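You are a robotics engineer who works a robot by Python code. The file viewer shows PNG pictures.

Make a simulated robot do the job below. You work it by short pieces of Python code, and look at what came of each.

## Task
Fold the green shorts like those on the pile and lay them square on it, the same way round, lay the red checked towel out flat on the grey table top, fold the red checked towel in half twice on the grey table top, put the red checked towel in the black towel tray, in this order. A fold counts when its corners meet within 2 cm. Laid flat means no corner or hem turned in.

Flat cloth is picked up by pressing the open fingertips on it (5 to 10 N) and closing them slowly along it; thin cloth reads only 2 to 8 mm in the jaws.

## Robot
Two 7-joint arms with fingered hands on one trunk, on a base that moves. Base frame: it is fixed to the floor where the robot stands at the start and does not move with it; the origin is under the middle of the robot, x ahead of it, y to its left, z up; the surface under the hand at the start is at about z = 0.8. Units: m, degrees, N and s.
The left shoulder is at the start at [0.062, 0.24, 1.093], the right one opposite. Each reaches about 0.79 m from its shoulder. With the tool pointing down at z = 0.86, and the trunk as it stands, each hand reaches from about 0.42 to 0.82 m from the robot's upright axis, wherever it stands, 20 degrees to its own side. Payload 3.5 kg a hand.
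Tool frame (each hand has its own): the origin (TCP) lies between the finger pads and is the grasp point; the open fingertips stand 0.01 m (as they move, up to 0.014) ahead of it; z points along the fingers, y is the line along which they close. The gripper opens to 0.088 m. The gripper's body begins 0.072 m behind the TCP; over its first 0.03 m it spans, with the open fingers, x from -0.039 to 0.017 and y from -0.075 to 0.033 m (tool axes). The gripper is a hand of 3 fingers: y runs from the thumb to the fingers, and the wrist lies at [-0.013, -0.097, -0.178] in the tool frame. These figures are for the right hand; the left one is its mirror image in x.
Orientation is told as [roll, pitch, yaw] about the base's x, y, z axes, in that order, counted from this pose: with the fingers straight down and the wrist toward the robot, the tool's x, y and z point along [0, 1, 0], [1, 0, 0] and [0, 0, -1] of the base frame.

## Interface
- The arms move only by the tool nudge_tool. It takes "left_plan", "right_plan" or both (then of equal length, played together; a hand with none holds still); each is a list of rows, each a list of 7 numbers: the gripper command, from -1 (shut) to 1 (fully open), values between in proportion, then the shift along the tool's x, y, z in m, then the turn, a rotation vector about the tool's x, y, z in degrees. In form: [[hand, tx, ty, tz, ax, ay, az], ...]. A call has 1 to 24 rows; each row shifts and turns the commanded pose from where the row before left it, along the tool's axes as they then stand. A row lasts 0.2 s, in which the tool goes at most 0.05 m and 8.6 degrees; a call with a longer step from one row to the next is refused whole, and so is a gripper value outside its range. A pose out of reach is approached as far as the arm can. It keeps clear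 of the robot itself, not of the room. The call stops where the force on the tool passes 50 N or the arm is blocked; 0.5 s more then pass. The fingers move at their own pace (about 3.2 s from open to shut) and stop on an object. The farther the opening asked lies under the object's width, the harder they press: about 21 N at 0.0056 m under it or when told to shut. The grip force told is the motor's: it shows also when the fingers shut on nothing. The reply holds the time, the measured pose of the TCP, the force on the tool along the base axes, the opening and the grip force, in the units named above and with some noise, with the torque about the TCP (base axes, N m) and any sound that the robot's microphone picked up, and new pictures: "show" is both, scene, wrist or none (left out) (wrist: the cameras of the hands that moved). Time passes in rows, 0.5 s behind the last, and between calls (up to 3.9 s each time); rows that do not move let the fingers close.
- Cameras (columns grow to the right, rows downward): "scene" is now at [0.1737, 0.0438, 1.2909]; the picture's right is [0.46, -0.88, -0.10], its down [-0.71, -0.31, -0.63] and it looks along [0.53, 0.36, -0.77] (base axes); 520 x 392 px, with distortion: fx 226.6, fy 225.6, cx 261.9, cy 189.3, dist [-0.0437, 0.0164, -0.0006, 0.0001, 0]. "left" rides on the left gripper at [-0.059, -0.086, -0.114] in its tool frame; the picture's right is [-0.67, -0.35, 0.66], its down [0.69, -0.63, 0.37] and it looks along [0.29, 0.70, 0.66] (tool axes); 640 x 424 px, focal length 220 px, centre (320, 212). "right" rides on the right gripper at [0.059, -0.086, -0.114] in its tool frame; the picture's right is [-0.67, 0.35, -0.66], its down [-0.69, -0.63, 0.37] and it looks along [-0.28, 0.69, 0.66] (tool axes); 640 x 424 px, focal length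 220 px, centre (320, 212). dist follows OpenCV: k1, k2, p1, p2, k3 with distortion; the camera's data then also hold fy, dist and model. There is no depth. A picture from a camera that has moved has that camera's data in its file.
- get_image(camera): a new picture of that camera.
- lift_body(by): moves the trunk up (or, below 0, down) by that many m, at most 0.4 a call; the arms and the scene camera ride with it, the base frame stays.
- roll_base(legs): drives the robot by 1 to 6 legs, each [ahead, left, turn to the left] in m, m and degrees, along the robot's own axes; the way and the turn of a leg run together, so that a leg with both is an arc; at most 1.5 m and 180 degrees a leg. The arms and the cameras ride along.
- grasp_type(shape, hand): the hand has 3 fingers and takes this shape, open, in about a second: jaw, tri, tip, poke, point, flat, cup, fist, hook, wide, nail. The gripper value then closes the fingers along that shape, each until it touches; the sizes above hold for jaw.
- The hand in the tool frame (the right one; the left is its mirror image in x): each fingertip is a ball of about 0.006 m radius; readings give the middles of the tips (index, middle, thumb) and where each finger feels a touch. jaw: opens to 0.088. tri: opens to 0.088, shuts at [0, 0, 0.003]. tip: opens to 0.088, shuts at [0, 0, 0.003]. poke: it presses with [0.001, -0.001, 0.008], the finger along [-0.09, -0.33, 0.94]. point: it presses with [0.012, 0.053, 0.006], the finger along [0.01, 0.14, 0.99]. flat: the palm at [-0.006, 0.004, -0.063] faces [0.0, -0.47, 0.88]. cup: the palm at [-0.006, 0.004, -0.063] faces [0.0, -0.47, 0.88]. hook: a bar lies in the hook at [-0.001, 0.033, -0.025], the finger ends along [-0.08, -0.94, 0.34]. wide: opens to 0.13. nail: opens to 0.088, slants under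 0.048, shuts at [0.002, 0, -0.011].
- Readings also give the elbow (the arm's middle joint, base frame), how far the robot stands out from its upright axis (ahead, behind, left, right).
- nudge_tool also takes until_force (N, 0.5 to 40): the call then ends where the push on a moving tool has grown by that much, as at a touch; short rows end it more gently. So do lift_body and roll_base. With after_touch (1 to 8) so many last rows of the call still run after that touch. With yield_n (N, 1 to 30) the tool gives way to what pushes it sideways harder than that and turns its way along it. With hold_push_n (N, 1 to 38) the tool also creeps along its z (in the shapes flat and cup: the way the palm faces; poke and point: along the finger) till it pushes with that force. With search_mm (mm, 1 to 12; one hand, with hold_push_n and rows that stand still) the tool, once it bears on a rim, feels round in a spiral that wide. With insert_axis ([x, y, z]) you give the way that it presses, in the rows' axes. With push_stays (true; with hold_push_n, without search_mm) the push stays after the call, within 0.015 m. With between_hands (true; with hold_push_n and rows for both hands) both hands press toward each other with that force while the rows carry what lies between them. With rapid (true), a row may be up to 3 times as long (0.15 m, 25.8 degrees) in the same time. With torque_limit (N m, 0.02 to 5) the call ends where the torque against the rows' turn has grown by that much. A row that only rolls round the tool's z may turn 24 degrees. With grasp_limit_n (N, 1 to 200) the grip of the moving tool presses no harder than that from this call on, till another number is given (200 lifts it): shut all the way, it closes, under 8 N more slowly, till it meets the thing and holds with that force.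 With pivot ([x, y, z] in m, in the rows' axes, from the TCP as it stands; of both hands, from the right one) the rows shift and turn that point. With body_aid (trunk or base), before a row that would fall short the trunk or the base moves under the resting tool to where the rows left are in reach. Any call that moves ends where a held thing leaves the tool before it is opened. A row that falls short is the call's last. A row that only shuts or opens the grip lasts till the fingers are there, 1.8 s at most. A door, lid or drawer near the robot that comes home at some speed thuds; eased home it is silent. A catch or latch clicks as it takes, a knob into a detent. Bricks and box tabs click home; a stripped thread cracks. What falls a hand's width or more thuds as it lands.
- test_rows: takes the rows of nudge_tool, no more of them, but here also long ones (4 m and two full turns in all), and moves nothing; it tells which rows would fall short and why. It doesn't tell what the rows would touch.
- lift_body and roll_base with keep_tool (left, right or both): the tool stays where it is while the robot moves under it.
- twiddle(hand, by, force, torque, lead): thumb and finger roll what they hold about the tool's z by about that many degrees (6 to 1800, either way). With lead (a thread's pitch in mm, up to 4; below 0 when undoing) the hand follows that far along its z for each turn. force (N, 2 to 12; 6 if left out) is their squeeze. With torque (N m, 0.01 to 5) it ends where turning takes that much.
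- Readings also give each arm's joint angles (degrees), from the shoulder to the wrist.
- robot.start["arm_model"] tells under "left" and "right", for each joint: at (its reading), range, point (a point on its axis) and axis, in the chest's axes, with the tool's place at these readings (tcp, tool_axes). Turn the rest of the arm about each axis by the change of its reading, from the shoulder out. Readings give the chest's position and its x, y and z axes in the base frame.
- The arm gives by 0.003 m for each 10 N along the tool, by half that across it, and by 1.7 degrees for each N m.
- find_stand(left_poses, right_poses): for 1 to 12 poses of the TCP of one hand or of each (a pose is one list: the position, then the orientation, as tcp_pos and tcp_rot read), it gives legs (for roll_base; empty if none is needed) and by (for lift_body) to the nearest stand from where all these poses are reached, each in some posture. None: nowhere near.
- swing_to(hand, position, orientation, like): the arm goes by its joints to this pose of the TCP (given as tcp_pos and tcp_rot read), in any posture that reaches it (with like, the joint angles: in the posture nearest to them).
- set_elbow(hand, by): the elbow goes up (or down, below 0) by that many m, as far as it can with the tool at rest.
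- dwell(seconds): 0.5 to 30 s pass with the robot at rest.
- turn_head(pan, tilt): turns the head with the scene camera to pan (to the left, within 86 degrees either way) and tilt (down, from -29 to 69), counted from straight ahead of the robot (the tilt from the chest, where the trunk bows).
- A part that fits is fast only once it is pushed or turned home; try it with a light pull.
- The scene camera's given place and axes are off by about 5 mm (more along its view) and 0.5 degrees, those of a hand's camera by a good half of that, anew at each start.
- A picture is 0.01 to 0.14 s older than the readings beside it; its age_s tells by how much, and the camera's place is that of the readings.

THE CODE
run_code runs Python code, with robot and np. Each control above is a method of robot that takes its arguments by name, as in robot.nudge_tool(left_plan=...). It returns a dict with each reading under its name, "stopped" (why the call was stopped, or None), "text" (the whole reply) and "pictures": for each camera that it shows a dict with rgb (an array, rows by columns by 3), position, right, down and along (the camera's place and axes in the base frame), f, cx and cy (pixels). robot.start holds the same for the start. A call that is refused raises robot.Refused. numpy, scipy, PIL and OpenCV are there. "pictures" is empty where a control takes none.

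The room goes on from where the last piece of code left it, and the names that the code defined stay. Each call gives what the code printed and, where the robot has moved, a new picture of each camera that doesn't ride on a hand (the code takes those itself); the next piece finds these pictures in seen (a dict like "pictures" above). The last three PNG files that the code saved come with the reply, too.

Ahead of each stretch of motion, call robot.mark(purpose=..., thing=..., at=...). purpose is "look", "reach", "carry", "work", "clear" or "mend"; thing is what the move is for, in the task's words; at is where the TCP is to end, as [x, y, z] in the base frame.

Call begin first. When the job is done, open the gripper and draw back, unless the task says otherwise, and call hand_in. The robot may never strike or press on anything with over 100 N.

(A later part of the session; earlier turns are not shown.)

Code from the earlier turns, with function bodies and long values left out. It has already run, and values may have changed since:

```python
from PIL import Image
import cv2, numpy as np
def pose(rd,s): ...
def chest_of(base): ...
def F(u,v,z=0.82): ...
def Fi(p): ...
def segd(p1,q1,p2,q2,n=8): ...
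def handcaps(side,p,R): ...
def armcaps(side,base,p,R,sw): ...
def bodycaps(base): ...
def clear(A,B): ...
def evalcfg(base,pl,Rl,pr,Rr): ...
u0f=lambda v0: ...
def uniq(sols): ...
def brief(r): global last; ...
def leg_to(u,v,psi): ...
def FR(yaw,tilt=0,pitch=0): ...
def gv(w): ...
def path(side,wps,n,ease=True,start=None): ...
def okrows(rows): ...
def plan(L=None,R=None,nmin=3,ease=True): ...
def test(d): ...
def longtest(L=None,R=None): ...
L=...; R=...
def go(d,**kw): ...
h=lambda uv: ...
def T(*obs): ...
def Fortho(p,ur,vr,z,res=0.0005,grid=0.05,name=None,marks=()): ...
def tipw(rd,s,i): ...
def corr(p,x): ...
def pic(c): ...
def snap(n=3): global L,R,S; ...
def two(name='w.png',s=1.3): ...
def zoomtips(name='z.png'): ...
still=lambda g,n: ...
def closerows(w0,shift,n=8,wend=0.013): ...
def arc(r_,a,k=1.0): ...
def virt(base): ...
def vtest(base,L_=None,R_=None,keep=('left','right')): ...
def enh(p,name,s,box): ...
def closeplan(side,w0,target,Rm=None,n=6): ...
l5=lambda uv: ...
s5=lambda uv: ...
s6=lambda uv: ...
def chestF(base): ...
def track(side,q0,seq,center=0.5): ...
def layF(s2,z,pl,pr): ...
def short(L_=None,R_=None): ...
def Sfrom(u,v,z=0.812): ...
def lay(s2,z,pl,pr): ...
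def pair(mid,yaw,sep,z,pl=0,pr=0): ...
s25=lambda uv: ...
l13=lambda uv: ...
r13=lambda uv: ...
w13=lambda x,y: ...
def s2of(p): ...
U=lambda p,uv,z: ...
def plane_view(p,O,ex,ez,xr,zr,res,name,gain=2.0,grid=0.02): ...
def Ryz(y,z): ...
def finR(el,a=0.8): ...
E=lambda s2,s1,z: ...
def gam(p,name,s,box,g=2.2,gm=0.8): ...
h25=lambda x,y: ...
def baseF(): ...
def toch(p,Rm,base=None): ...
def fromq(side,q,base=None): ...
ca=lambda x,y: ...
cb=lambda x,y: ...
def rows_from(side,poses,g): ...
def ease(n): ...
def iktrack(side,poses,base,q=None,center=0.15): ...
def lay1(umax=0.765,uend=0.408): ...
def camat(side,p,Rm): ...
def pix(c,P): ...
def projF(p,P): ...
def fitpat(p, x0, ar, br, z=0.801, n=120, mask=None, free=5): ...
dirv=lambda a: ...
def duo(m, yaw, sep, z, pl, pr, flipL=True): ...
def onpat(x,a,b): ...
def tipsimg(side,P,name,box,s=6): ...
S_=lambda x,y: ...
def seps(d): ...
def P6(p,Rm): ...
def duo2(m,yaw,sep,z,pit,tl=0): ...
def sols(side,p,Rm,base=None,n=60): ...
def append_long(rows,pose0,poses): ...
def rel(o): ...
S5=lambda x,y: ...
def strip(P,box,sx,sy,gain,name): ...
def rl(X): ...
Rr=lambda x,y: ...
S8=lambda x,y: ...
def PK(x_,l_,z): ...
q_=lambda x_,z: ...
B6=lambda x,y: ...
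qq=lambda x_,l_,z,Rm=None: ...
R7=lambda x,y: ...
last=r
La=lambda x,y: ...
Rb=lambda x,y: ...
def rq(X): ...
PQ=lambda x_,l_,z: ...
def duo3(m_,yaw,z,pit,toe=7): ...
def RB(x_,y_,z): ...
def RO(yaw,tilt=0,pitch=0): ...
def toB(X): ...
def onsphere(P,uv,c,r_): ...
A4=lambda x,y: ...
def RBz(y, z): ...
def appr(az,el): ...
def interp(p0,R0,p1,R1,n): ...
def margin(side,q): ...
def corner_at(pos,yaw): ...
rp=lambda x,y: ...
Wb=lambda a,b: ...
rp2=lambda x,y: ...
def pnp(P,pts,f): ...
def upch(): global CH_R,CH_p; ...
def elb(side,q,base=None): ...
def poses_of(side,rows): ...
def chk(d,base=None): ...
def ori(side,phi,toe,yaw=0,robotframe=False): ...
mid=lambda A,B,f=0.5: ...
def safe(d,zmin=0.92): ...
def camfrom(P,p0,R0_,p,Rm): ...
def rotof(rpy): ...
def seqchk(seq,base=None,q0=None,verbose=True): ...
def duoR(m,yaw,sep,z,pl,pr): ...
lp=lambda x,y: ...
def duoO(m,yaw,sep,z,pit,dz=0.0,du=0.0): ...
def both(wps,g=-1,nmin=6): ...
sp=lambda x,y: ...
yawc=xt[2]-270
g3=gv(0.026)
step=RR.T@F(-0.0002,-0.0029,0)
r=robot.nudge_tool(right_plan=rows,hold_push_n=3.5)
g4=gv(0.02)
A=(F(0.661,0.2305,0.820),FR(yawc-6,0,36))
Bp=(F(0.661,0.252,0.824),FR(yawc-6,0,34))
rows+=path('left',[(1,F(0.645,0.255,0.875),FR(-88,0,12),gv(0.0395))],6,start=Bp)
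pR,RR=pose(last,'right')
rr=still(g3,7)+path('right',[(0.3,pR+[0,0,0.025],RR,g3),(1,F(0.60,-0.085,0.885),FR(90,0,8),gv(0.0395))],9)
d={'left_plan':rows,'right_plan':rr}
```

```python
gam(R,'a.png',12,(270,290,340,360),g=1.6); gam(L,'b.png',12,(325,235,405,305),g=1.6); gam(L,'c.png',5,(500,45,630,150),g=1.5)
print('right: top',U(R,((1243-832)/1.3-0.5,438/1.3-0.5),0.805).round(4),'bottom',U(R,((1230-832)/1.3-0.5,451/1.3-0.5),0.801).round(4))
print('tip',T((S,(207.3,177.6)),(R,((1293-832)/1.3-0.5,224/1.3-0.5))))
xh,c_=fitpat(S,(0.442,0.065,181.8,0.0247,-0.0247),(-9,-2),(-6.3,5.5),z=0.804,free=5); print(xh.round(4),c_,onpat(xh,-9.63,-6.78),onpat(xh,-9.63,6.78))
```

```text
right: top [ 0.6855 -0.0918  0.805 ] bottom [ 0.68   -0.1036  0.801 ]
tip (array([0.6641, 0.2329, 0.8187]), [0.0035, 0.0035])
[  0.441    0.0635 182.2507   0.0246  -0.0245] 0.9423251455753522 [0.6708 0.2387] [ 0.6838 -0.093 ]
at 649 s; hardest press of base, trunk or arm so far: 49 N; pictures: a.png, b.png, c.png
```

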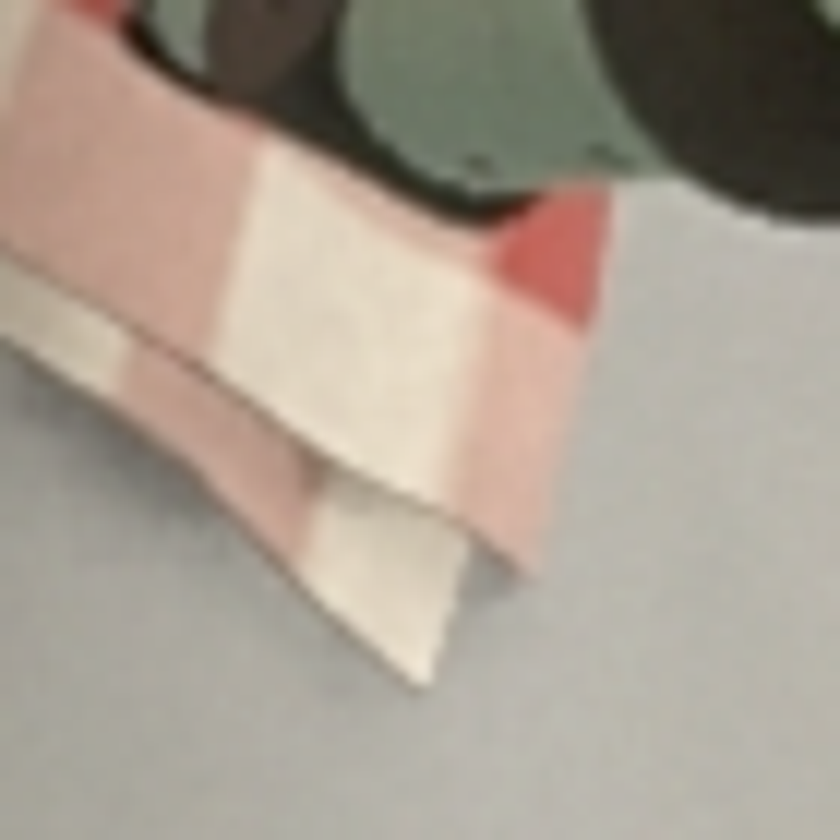

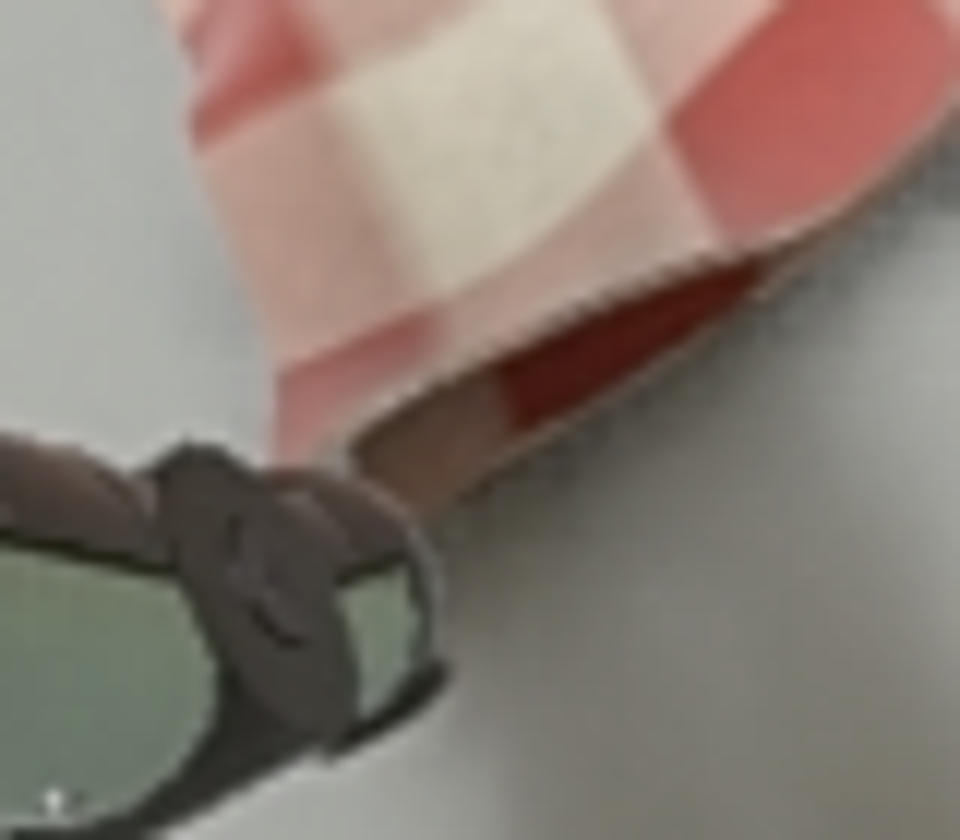

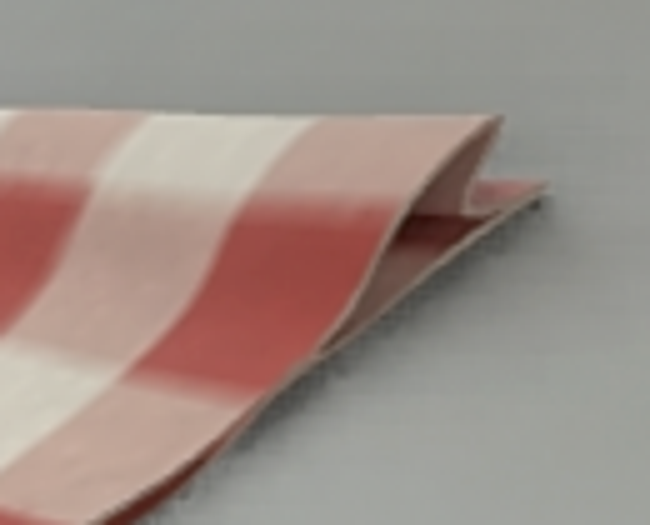

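```python
lp=lambda x,y:(325+x/12-0.5,235+y/12-0.5); rp=lambda x,y:(270+x/12-0.5,290+y/12-0.5)
b9=U(L,lp(513,432),0.8015); b8=U(L,lp(765,298),0.8015); print('bottom-left edge a=9,8',b9.round(4),b8.round(4),'corner',(b9+(b9-b8)/np.linalg.norm(b9-b8)*0.0156).round(4))
for z in (0.803,0.806): print('top-left cross(8,6)',U(L,lp(662,122),z).round(4),'(9,6)',U(L,lp(440,305),z).round(4),'(9.63,5)',U(L,lp(193,155),z).round(4),'pattern',onpat(xh,-8,-6),onpat(xh,-9,-6))
print('tip',T((L,lp(285,462)),(S,(207.3,177.6))))
for z in (0.803,0.805,0.807): print('top-right',U(R,rp(535,582),z).round(4),'(9,6)',U(R,rp(490,280),z).round(4),'pattern',onpat(xh,-9,6))
print('bottom-right',U(R,rp(430,690),0.8012).round(4),'a9',U(R,rp(298,568),0.8012).round(4),'a8',U(R,rp(112,398),0.8012).round(4))
snap(8); gam(S,'a.png',20,(295,165,335,205),g=1.4); gam(S,'b.png',20,(190,165,230,205),g=1.4)
```

```text
bottom-left edge a=9,8 [0.6586 0.2321 0.8015] [0.6353 0.2363 0.8015] corner [0.674  0.2293 0.8015]
top-left cross(8,6) [0.635  0.2184 0.803 ] (9,6) [0.6592 0.2189 0.803 ] (9.63,5) [0.6763 0.1863 0.803 ] pattern [0.6315 0.218 ] [0.6561 0.219 ]
top-left cross(8,6) [0.6341 0.221  0.806 ] (9,6) [0.6579 0.2215 0.806 ] (9.63,5) [0.6747 0.1895 0.806 ] pattern [0.6315 0.218 ] [0.6561 0.219 ]
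tip (array([0.6697, 0.2341, 0.8176]), [0.0001, 0.0001])
top-right [ 0.6856 -0.093   0.803 ] (9,6) [ 0.672 -0.074  0.803] pattern [ 0.6676 -0.0746]
top-right [ 0.6841 -0.094   0.805 ] (9,6) [ 0.6706 -0.0753  0.805 ] pattern [ 0.6676 -0.0746]
top-right [ 0.6825 -0.0951  0.807 ] (9,6) [ 0.6692 -0.0765  0.807 ] pattern [ 0.6676 -0.0746]
bottom-right [ 0.6797 -0.1043  0.8012] a9 [ 0.664  -0.1028  0.8012] a8 [ 0.6427 -0.1009  0.8012]
at 649 s; hardest press of base, trunk or arm so far: 49 N; pictures: a.png, b.png
```

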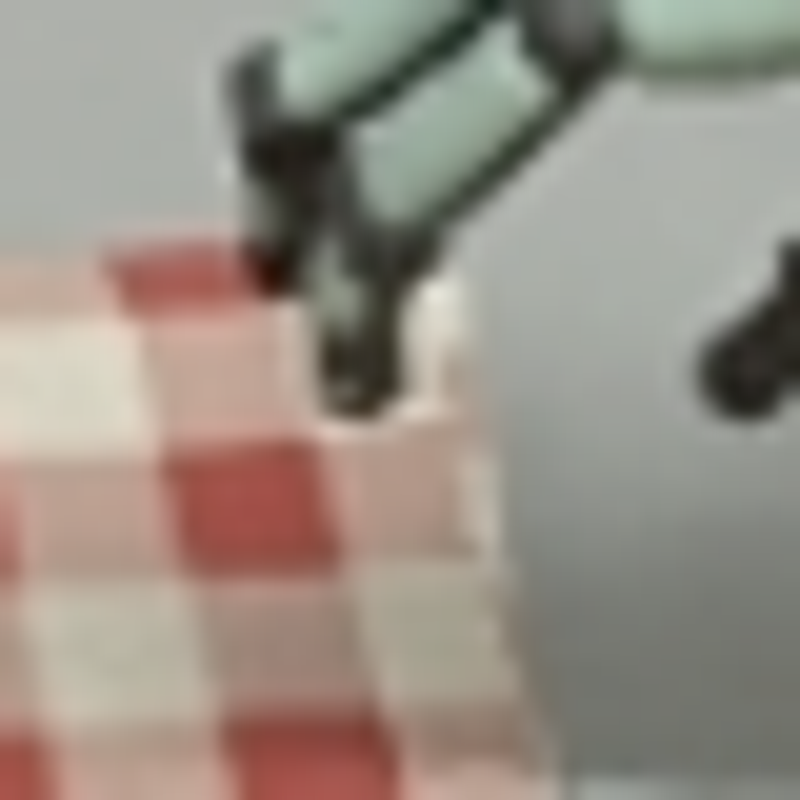

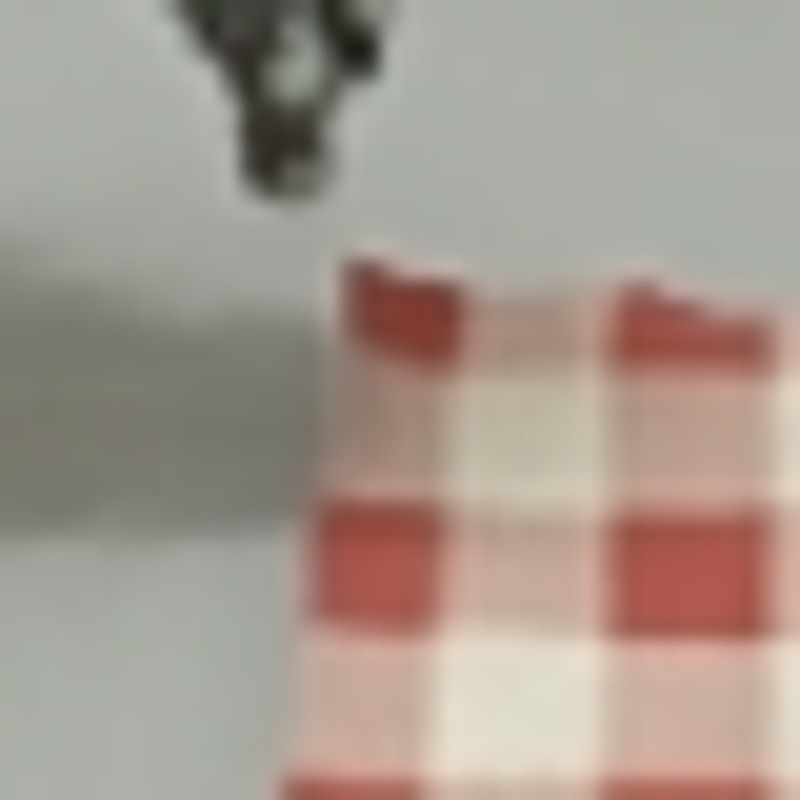

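```python
pc=onpat(xh,-9.05,-6.62); yawc=xh[2]-270; print(pc,yawc)
g2=gv(0.027); g3=gv(0.026)
d=plan(L=[(0.55,F(*pc,0.835),FR(yawc,0,4),g2),(1,F(*pc,0.8135),FR(yawc,0,3),g2)],R=[(0.55,F(0.655,-0.064,0.85),FR(89,0,12),g3),(1,F(0.668,-0.0585,0.825),FR(88,0,13),g3)],nmin=7)
if safe(d,zmin=0.90):
    robot.mark(purpose='mend',thing='red checked towel',at=F(*pc,0.8135).tolist())
    go(d); snap(4); a_=tipsimg('left',L,None,(290,190,400,310),s=6); b_=tipsimg('right',R,None,(230,200,340,320),s=6); Image.fromarray(np.hstack([a_,b_])).save('a.png')
    for s in ('left','right'):
        for t_ in last[s+'_fingertips']: print(s,t_,Fi(pose(last,s)[0]+pose(last,s)[1]@np.array(t_)).round(4))
```

```text
[0.6567 0.2342] -87.74927782152733
left 7 ikerr 0.0 margin 60.0 elbow z over table 1.094 min 1.094 end q [77, 48, -83, 62, -63, 62, 84]
right 7 ikerr 0.0 margin 51.0 elbow z over table 1.065 min 1.065 end q [73, 42, -75, 53, -60, 68, 74]
SAFE
L F [0.6569 0.2342 0.8132] rot [0.4, -2.7, -68.4] f [1.2, 3.3, -0.2] w 0.0256 gf 0.0 q [78.2, 48.8, -86.3, 64.1, -60.6, 59.4, 84.4]
R F [ 0.6681 -0.0586  0.825 ] rot [-0.3, -12.9, 108.1] f [-0.3, -0.4, -0.3] w 0.0252 gf 0.2 q [73.6, 43.4, -75.8, 55.1, -59.0, 67.0, 74.4]
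base F [0.0804 0.0801] -0.8 chest [0.0661, 0.1088, 1.1426] head [-0.1, 44.0] t 651.3 stopped None
  >> left joints allow a turn about the tool's z of: [40.0, -30.0]
  >> right joints allow a turn about the tool's z of: [40.0, -20.0]
  >> hardest press of base, trunk or arm so far: 49 N
  >> stops so far: 1
left [-0.005, 0.019, 0.0026] [0.6525 0.2149 0.8115]
left [0.0084, 0.0194, 0.003] [0.6659 0.2149 0.8112]
left [0.0001, -0.0199, 0.0028] [0.6565 0.2539 0.8095]
right [0.0047, 0.0187, 0.0034] [ 0.6641 -0.0395  0.8258]
right [-0.0092, 0.0194, 0.0024] [ 0.678  -0.0395  0.827 ]
right [-0.0008, -0.0186, 0.0027] [ 0.6684 -0.0762  0.8182]
at 651 s; hardest press of base, trunk or arm so far: 49 N; pictures: scene, a.png
```

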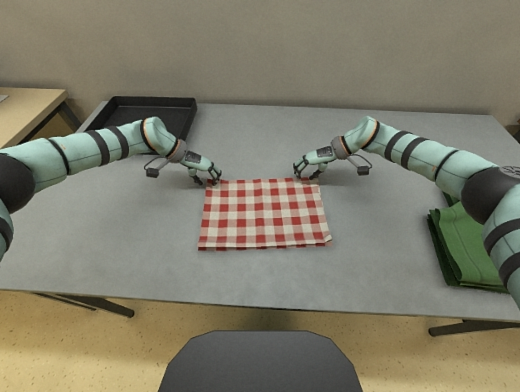

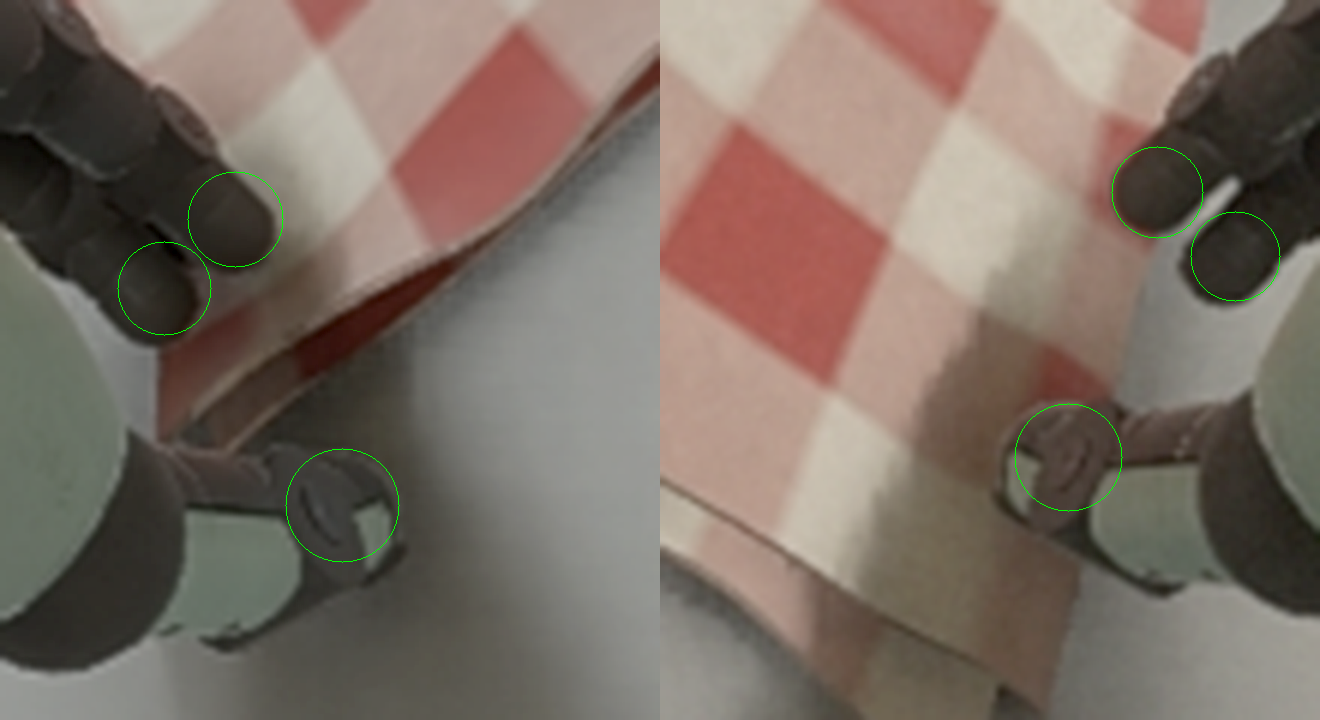

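```python
go({'left_plan':closerows(0.0256,1,4)})
pL,RL=pose(last,'left'); q=Fi(pL)
d=plan(L=[(0.5,F(q[0],q[1]-0.006,0.8185),FR(yawc,0,6),-1),(1,F(q[0]-0.001,q[1]-0.0115,0.8135),FR(yawc,0,6),-1)],nmin=4); go(d)
r=robot.nudge_tool(left_plan=still(-1,7),hold_push_n=9,push_stays=True); brief(r)
snap(4); tipsimg('left',L,'a.png',(280,170,420,310),s=6); Fortho(S,(0.38,0.75),(-0.15,0.31),0.803,res=0.0004,grid=0.05,name='o.png')
for t_ in last['left_fingertips']: print(t_,Fi(pose(last,'left')[0]+pose(last,'left')[1]@np.array(t_)).round(4))
```

```text
L F [0.658  0.224  0.8135] rot [0.4, -2.7, -68.4] f [0.4, 3.8, -0.7] w 0.0062 gf 20.7 q [78.7, 47.6, -86.5, 63.8, -60.8, 58.9, 85.6]
R F [ 0.6683 -0.0586  0.825 ] rot [-0.3, -12.9, 108.1] f [-0.2, -0.3, -0.3] w 0.0252 gf 0.0 q [73.6, 43.5, -75.8, 55.1, -59.0, 67.0, 74.4]
base F [0.0804 0.0801] -0.8 chest [0.0661, 0.1088, 1.1425] head [-0.1, 44.0] t 653.3 stopped None
  >> left_mean force: [0.49, 3.64, -0.54]
  >> right_mean force: [-0.27, -0.35, -0.31]
  >> left joints allow a turn about the tool's z of: [40.0, -30.0]
  >> hardest press of base, trunk or arm so far: 49 N
  >> stops so far: 1
L F [0.6563 0.2124 0.8138] rot [0.0, -6.1, -67.6] f [-1.1, 3.1, 0.3] w 0.0022 gf 21.0 q [77.0, 47.2, -84.3, 63.9, -58.7, 58.0, 84.7]
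R F [ 0.6682 -0.0587  0.825 ] rot [-0.3, -12.9, 108.1] f [-0.2, -0.3, -0.3] w 0.0252 gf 0.1 q [73.6, 43.5, -75.8, 55.1, -59.0, 67.0, 74.4]
base F [0.0804 0.0801] -0.8 chest [0.0661, 0.1089, 1.1425] head [-0.1, 44.0] t 654.8 stopped None
  >> left joints allow a turn about the tool's z of: [40.0, -30.0]
  >> hardest press of base, trunk or arm so far: 49 N
  >> stops so far: 1
L F [0.6562 0.2105 0.8089] rot [0.1, -6.2, -67.7] f [-0.1, 2.3, 8.0] w 0.0024 gf 20.8 q [76.5, 46.3, -84.2, 62.6, -58.5, 58.1, 83.9]
R F [ 0.6675 -0.0588  0.8253] rot [-0.4, -12.9, 108.1] f [-0.3, -0.4, -0.3] w 0.0252 gf 0.0 q [73.6, 43.3, -75.8, 54.8, -59.0, 67.1, 74.2]
base F [0.0804 0.0801] -0.8 chest [0.0648, 0.1081, 1.1426] head [-0.1, 44.0] t 656.4 stopped None
  >> left_mean force: [-0.08, 2.72, 4.46]
  >> left_still pressing with: 9
  >> right_mean force: [-0.28, -0.33, -0.34]
  >> left joints allow a turn about the tool's z of: [30.0, -30.0]
  >> hardest press of base, trunk or arm so far: 49 N
  >> stops so far: 1
[-0.0089, 0.0028, 0.0009] [0.6475 0.2072 0.8083]
[0.0089, 0.0035, 0.0009] [0.6653 0.2073 0.8084]
[0.0001, 0.0007, -0.0006] [0.6564 0.2099 0.8096]
at 656 s; hardest press of base, trunk or arm so far: 49 N; pictures: scene, a.png, o.png
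```

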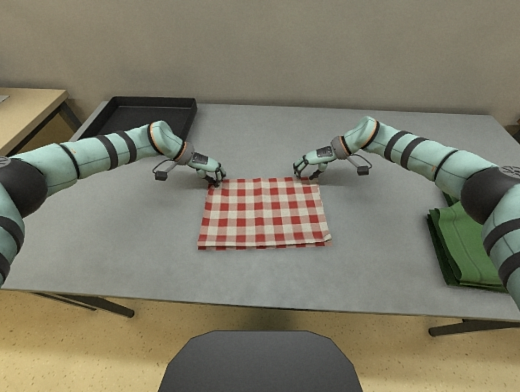

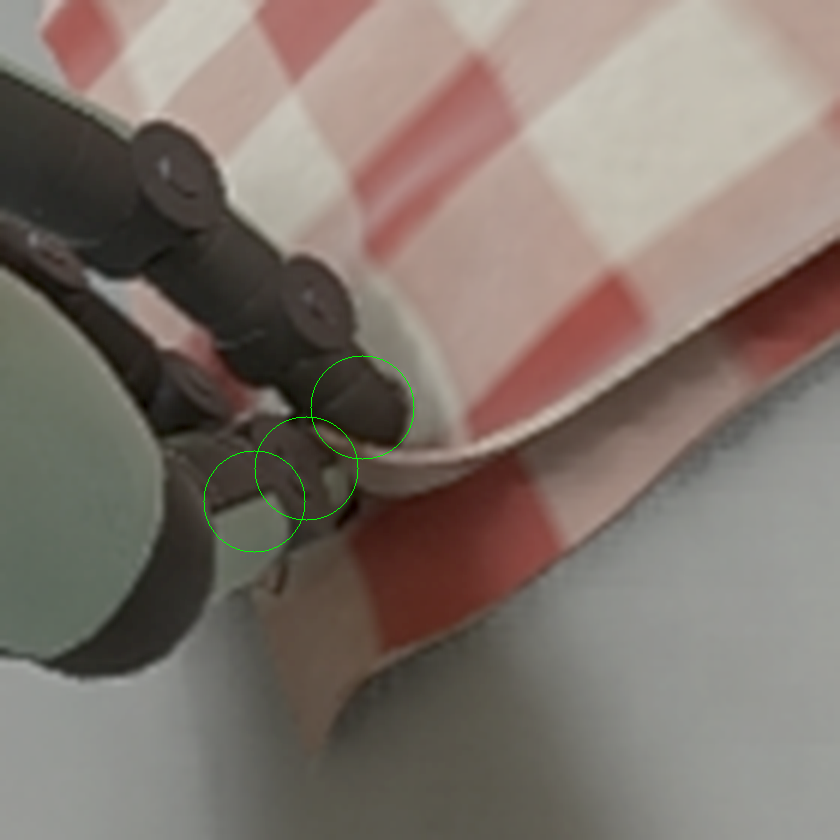

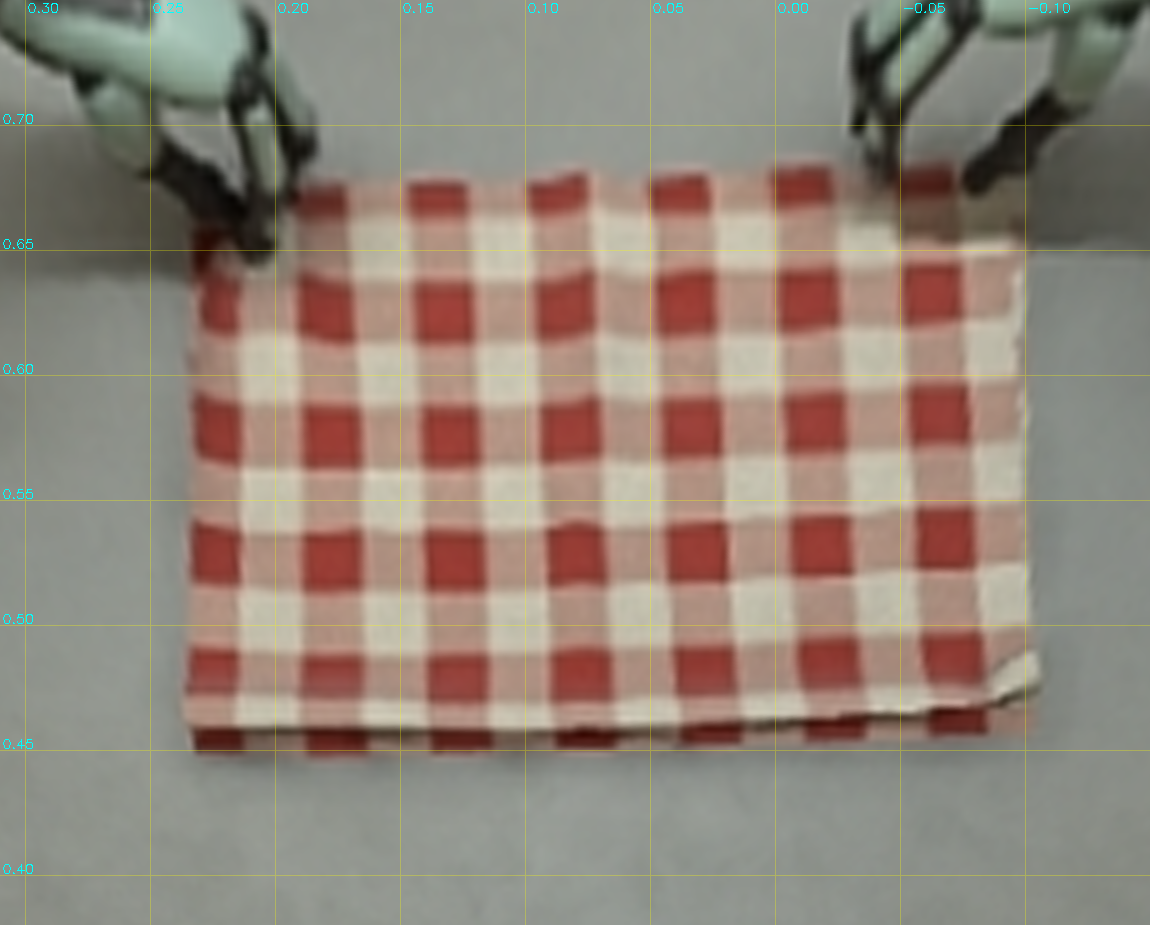

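```python
pR,RR=pose(last,'right')
go(plan(R=[(1,F(0.668,-0.0585,0.8175),RR,g3)],nmin=3))
pR,RR=pose(last,'right'); step=RR.T@F(-0.0002,-0.003,0)
r=robot.nudge_tool(right_plan=still(g3,4)+[[g3,*step,0,0,0]]*8,hold_push_n=3.5); brief(r)
pR,RR=pose(last,'right')
go(plan(R=[(0.4,pR+[0,0,0.014],RR,g3),(1,F(0.645,-0.085,0.86),FR(90,0,10),g3)],nmin=5))
snap(6); Fortho(S,(0.38,0.75),(-0.15,0.31),0.803,res=0.0004,grid=0.05,name='o.png'); tipsimg('right',R,'a.png',(180,200,380,400),s=5); tipsimg('left',L,'b.png',(280,170,420,310),s=6);
```

```text
L F [0.6562 0.2105 0.8089] rot [0.1, -6.2, -67.7] f [-0.3, 2.2, 8.0] w 0.0024 gf 20.9 q [76.5, 46.3, -84.2, 62.6, -58.5, 58.1, 83.9]
R F [ 0.6685 -0.0584  0.817 ] rot [-0.3, -12.9, 108.1] f [-0.9, -0.2, 0.3] w 0.0252 gf 0.0 q [73.1, 42.1, -75.8, 52.8, -58.9, 67.5, 72.8]
base F [0.0804 0.0801] -0.8 chest [0.0649, 0.1082, 1.1426] head [-0.1, 44.0] t 657.3 stopped None
  >> left_still pressing with: 9
  >> right joints allow a turn about the tool's z of: [40.0, -20.0]
  >> hardest press of base, trunk or arm so far: 49 N
  >> stops so far: 1
L F [0.6563 0.2104 0.809 ] rot [0.2, -6.3, -67.8] f [2.2, -0.5, 9.3] w 0.0022 gf 21.0 q [76.5, 46.1, -84.1, 62.3, -58.5, 58.1, 83.7]
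R F [ 0.6669 -0.0781  0.8149] rot [-0.5, -13.0, 108.2] f [-2.3, 3.9, 6.2] w 0.0252 gf 0.1 q [72.2, 43.5, -75.5, 51.7, -58.6, 69.6, 69.7]
base F [0.0804 0.0801] -0.8 chest [0.0636, 0.1085, 1.1427] head [-0.1, 44.0] t 660.2 stopped None
  >> left_still pressing with: 9
  >> right joints allow a turn about the tool's z of: [40.0, -20.0]
  >> hardest press of base, trunk or arm so far: 49 N
  >> stops so far: 1
L F [0.6562 0.2101 0.809 ] rot [0.2, -6.2, -67.7] f [1.4, 3.2, 9.3] w 0.002 gf 21.3 q [76.5, 46.4, -84.2, 62.9, -58.5, 57.8, 84.0]
R F [ 0.6449 -0.0874  0.8568] rot [0.3, -10.1, 109.6] f [1.0, -0.2, -1.9] w 0.0272 gf 0.1 q [75.6, 52.4, -77.2, 66.6, -60.9, 67.6, 79.1]
base F [0.0804 0.0801] -0.8 chest [0.065, 0.108, 1.1426] head [-0.1, 44.0] t 661.9 stopped None
  >> left_still pressing with: 9
  >> right joints allow a turn about the tool's z of: [40.0, -50.0]
  >> hardest press of base, trunk or arm so far: 49 N
  >> stops so far: 1
at 662 s; hardest press of base, trunk or arm so far: 49 N; pictures: scene, o.png, a.png, b.png
```

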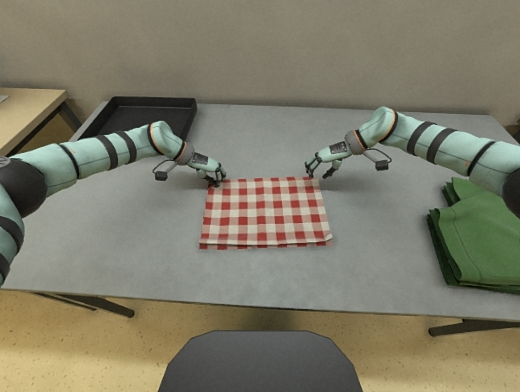

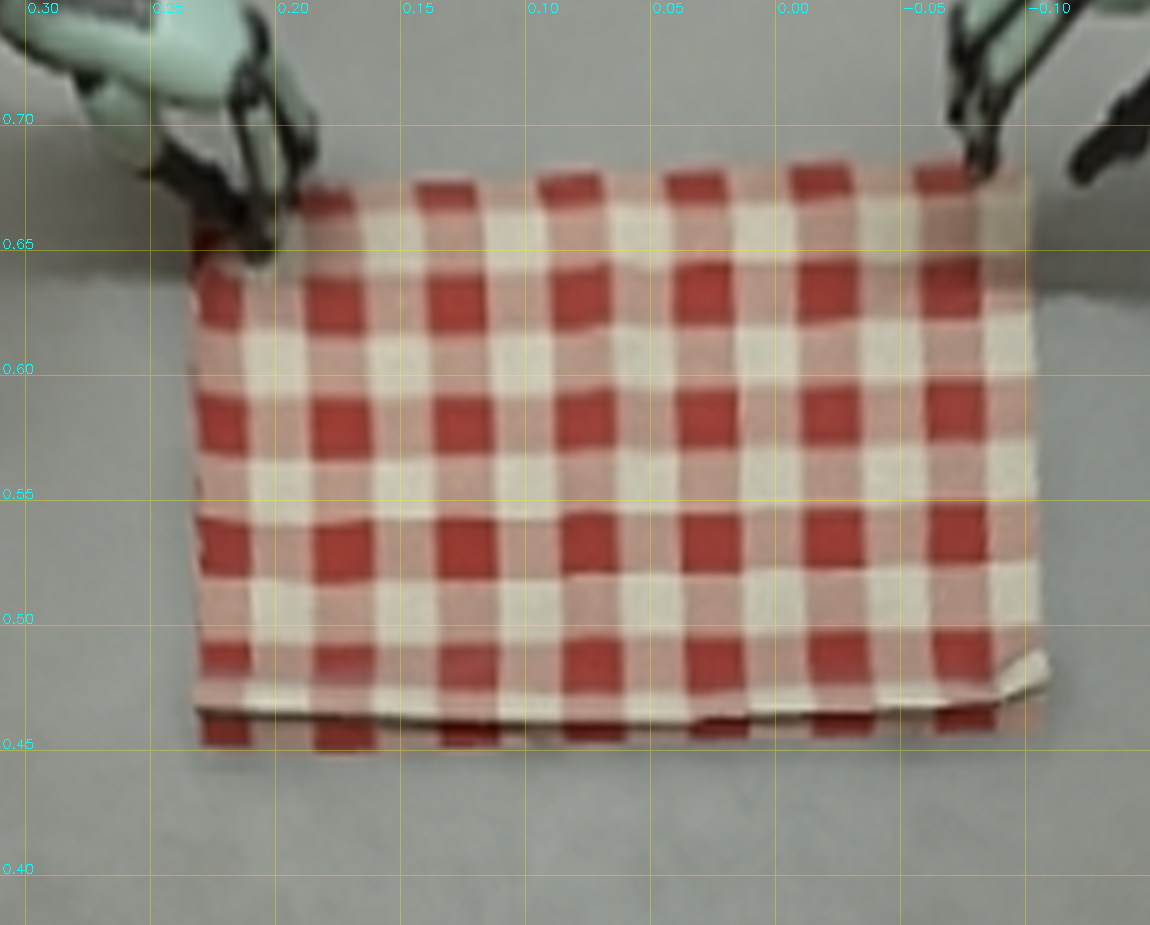

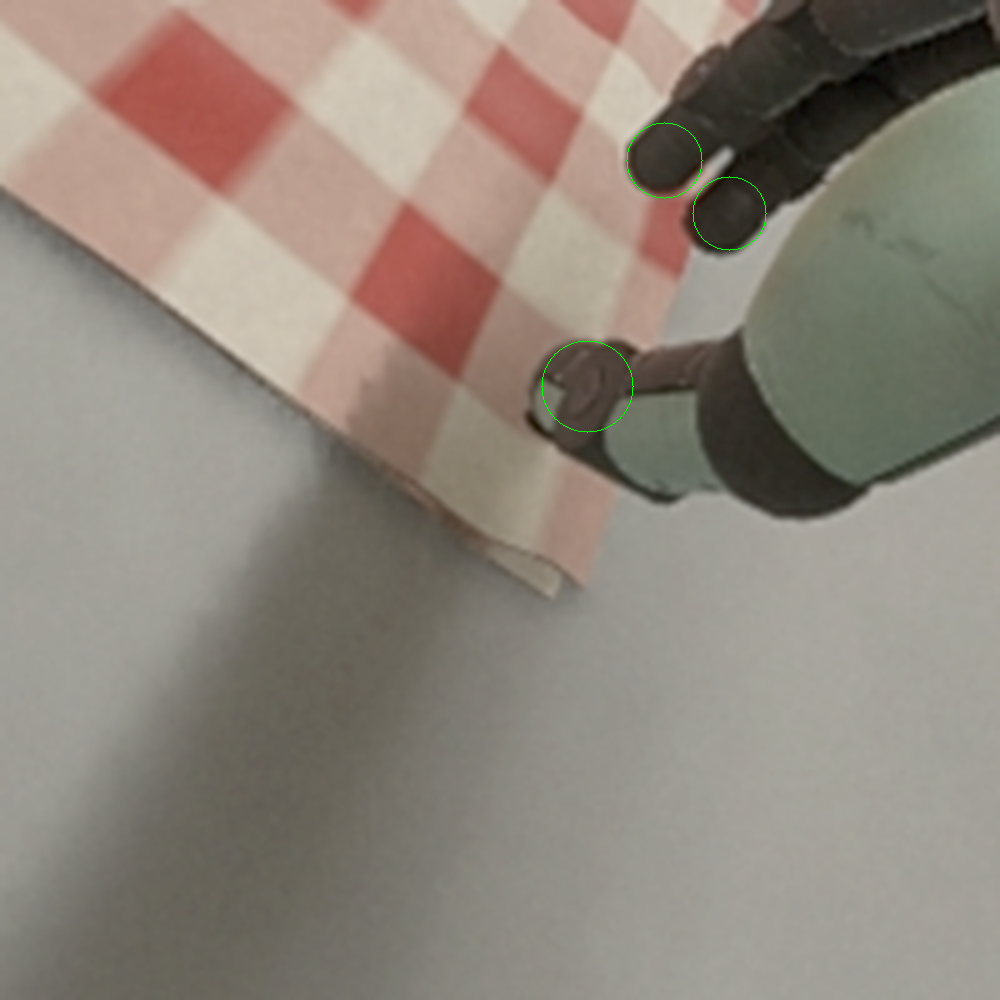

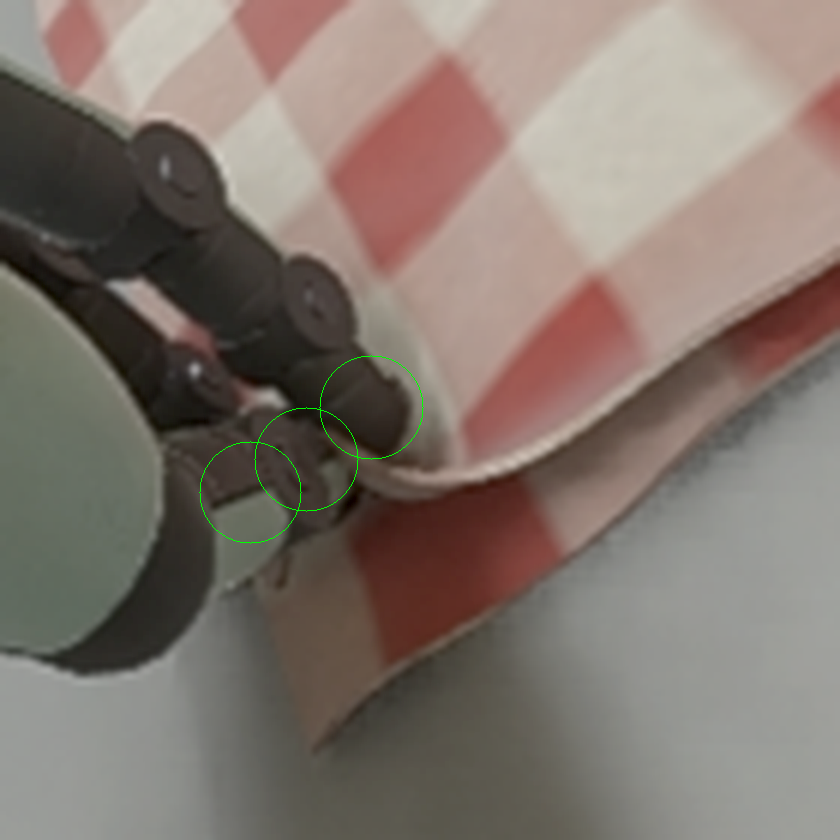

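```python
g4=gv(0.02); g5=gv(0.0356)
A=(F(0.657,0.2165,0.819),FR(yawc,0,38))
rows=path('left',[(0.4,F(0.6565,0.2115,0.818),FR(yawc,0,18),-1),(1,*A,-1)],6)+[[g4,0,0,0,0,0,0]]
Bp=(F(0.657,0.238,0.823),FR(yawc,0,36))
rows+=path('left',[(1,*Bp,g4)],3,start=A)
rows+=path('left',[(0.3,F(0.655,0.232,0.865),FR(yawc,0,24),g5),(1,F(0.655,0.075,0.875),FR(-88.5,0,2),g5)],11,start=Bp)
rr=path('right',[(1,F(0.494,0.045,0.885),FR(91.5,0,2),g5)],21)
d={'left_plan':rows,'right_plan':rr}
if safe(d,zmin=0.90):
    robot.mark(purpose='reach',thing='red checked towel',at=F(0.655,0.056,0.812).tolist())
    go(d); print(last['left_elbow'],last['right_elbow'])
    snap(8); Fortho(S,(0.38,0.75),(-0.15,0.31),0.803,res=0.0004,grid=0.05,name='o.png'); two('w.png',1.3)
```

```text
left 21 ikerr 0.0 margin 40.0 elbow z over table 1.018 min 1.018 end q [89, 33, -86, 62, -68, 56, 107]
right 21 ikerr 0.0001 margin 29.0 elbow z over table 1.1 min 1.1 end q [88, 54, -89, 111, -88, 41, 143]
SAFE
L F [0.6549 0.0753 0.8706] rot [-0.5, -2.2, -68.5] f [-1.7, 3.6, -1.3] w 0.0382 gf 0.1 q [90.5, 33.4, -89.3, 62.8, -64.0, 54.5, 106.6]
R F [0.4937 0.0449 0.8846] rot [0.1, -1.9, 111.5] f [0.7, -0.8, -0.6] w 0.035 gf 0.2 q [90.2, 54.3, -91.8, 112.0, -86.5, 38.4, 142.9]
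base F [0.0804 0.0801] -0.8 chest [0.0659, 0.1088, 1.1425] head [-0.1, 44.0] t 666.6 stopped None
  >> left joints allow a turn about the tool's z of: [30.0, -20.0]
  >> right joints allow a turn about the tool's z of: [0.0, -360.0]
  >> hardest press of base, trunk or arm so far: 49 N
  >> stops so far: 1
[0.306, 0.497, 1.13] [0.494, -0.151, 1.163]
at 667 s; hardest press of base, trunk or arm so far: 49 N; pictures: scene, o.png, w.png
```

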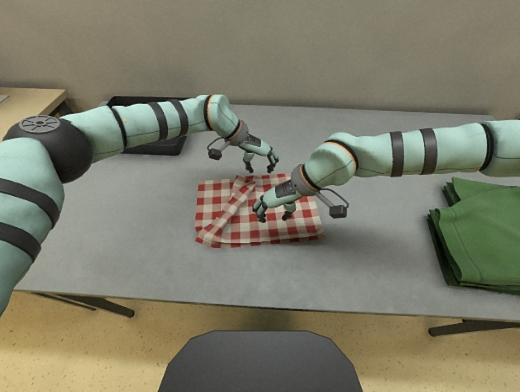

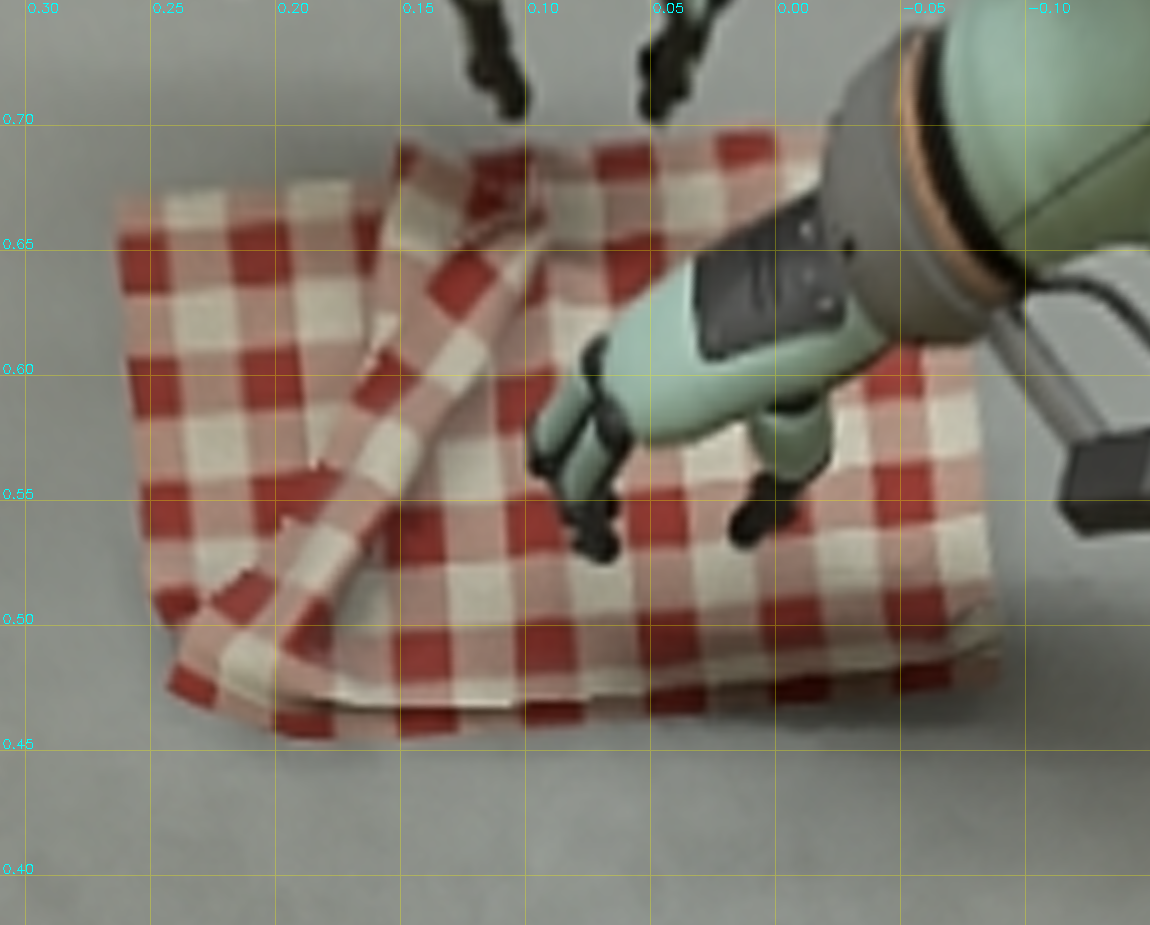

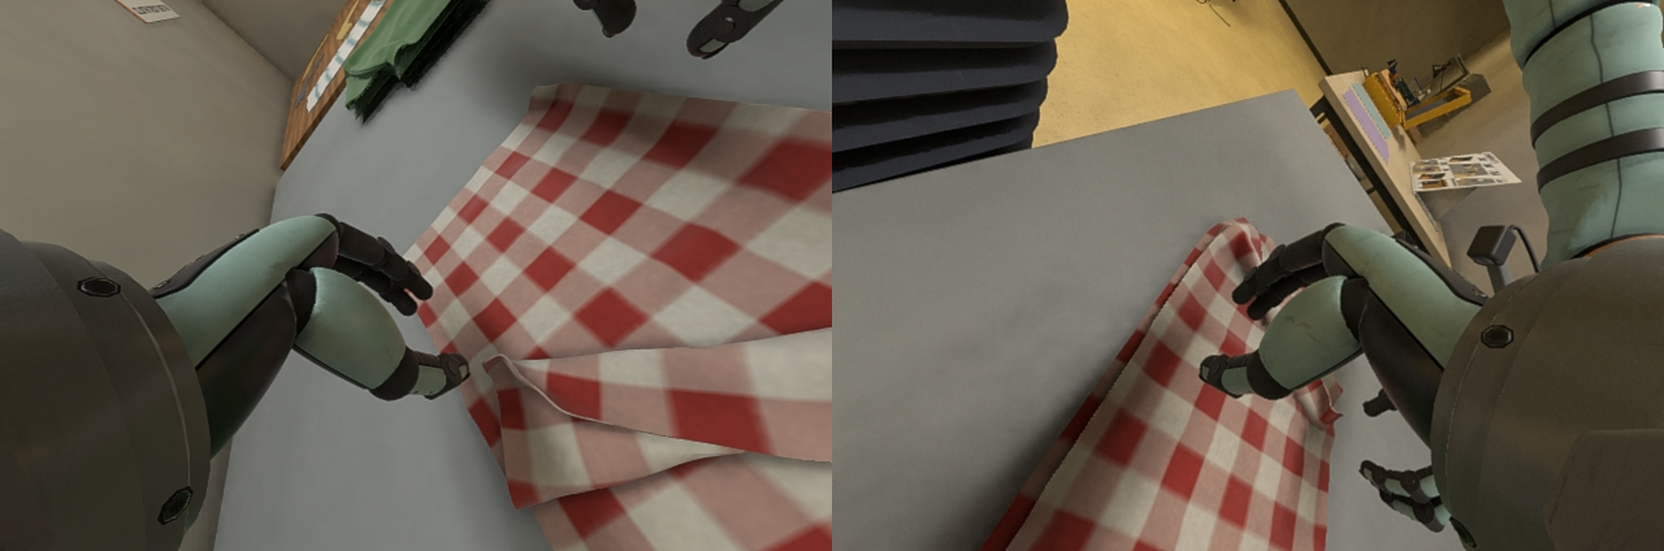

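```python
snap(8); gam(L,'a.png',6,(340,240,520,410),g=1.5); gam(S,'b.png',14,(215,160,285,220),g=1.4); gam(R,'c.png',10,(335,265,415,345),g=1.7); print(last['left_fingertips'])
```

```text
[[-0.0048, 0.0238, 0.0024], [0.0089, 0.0237, 0.0033], [-0.0009, -0.0252, 0.0018]]
at 667 s; hardest press of base, trunk or arm so far: 49 N; pictures: a.png, b.png, c.png
```

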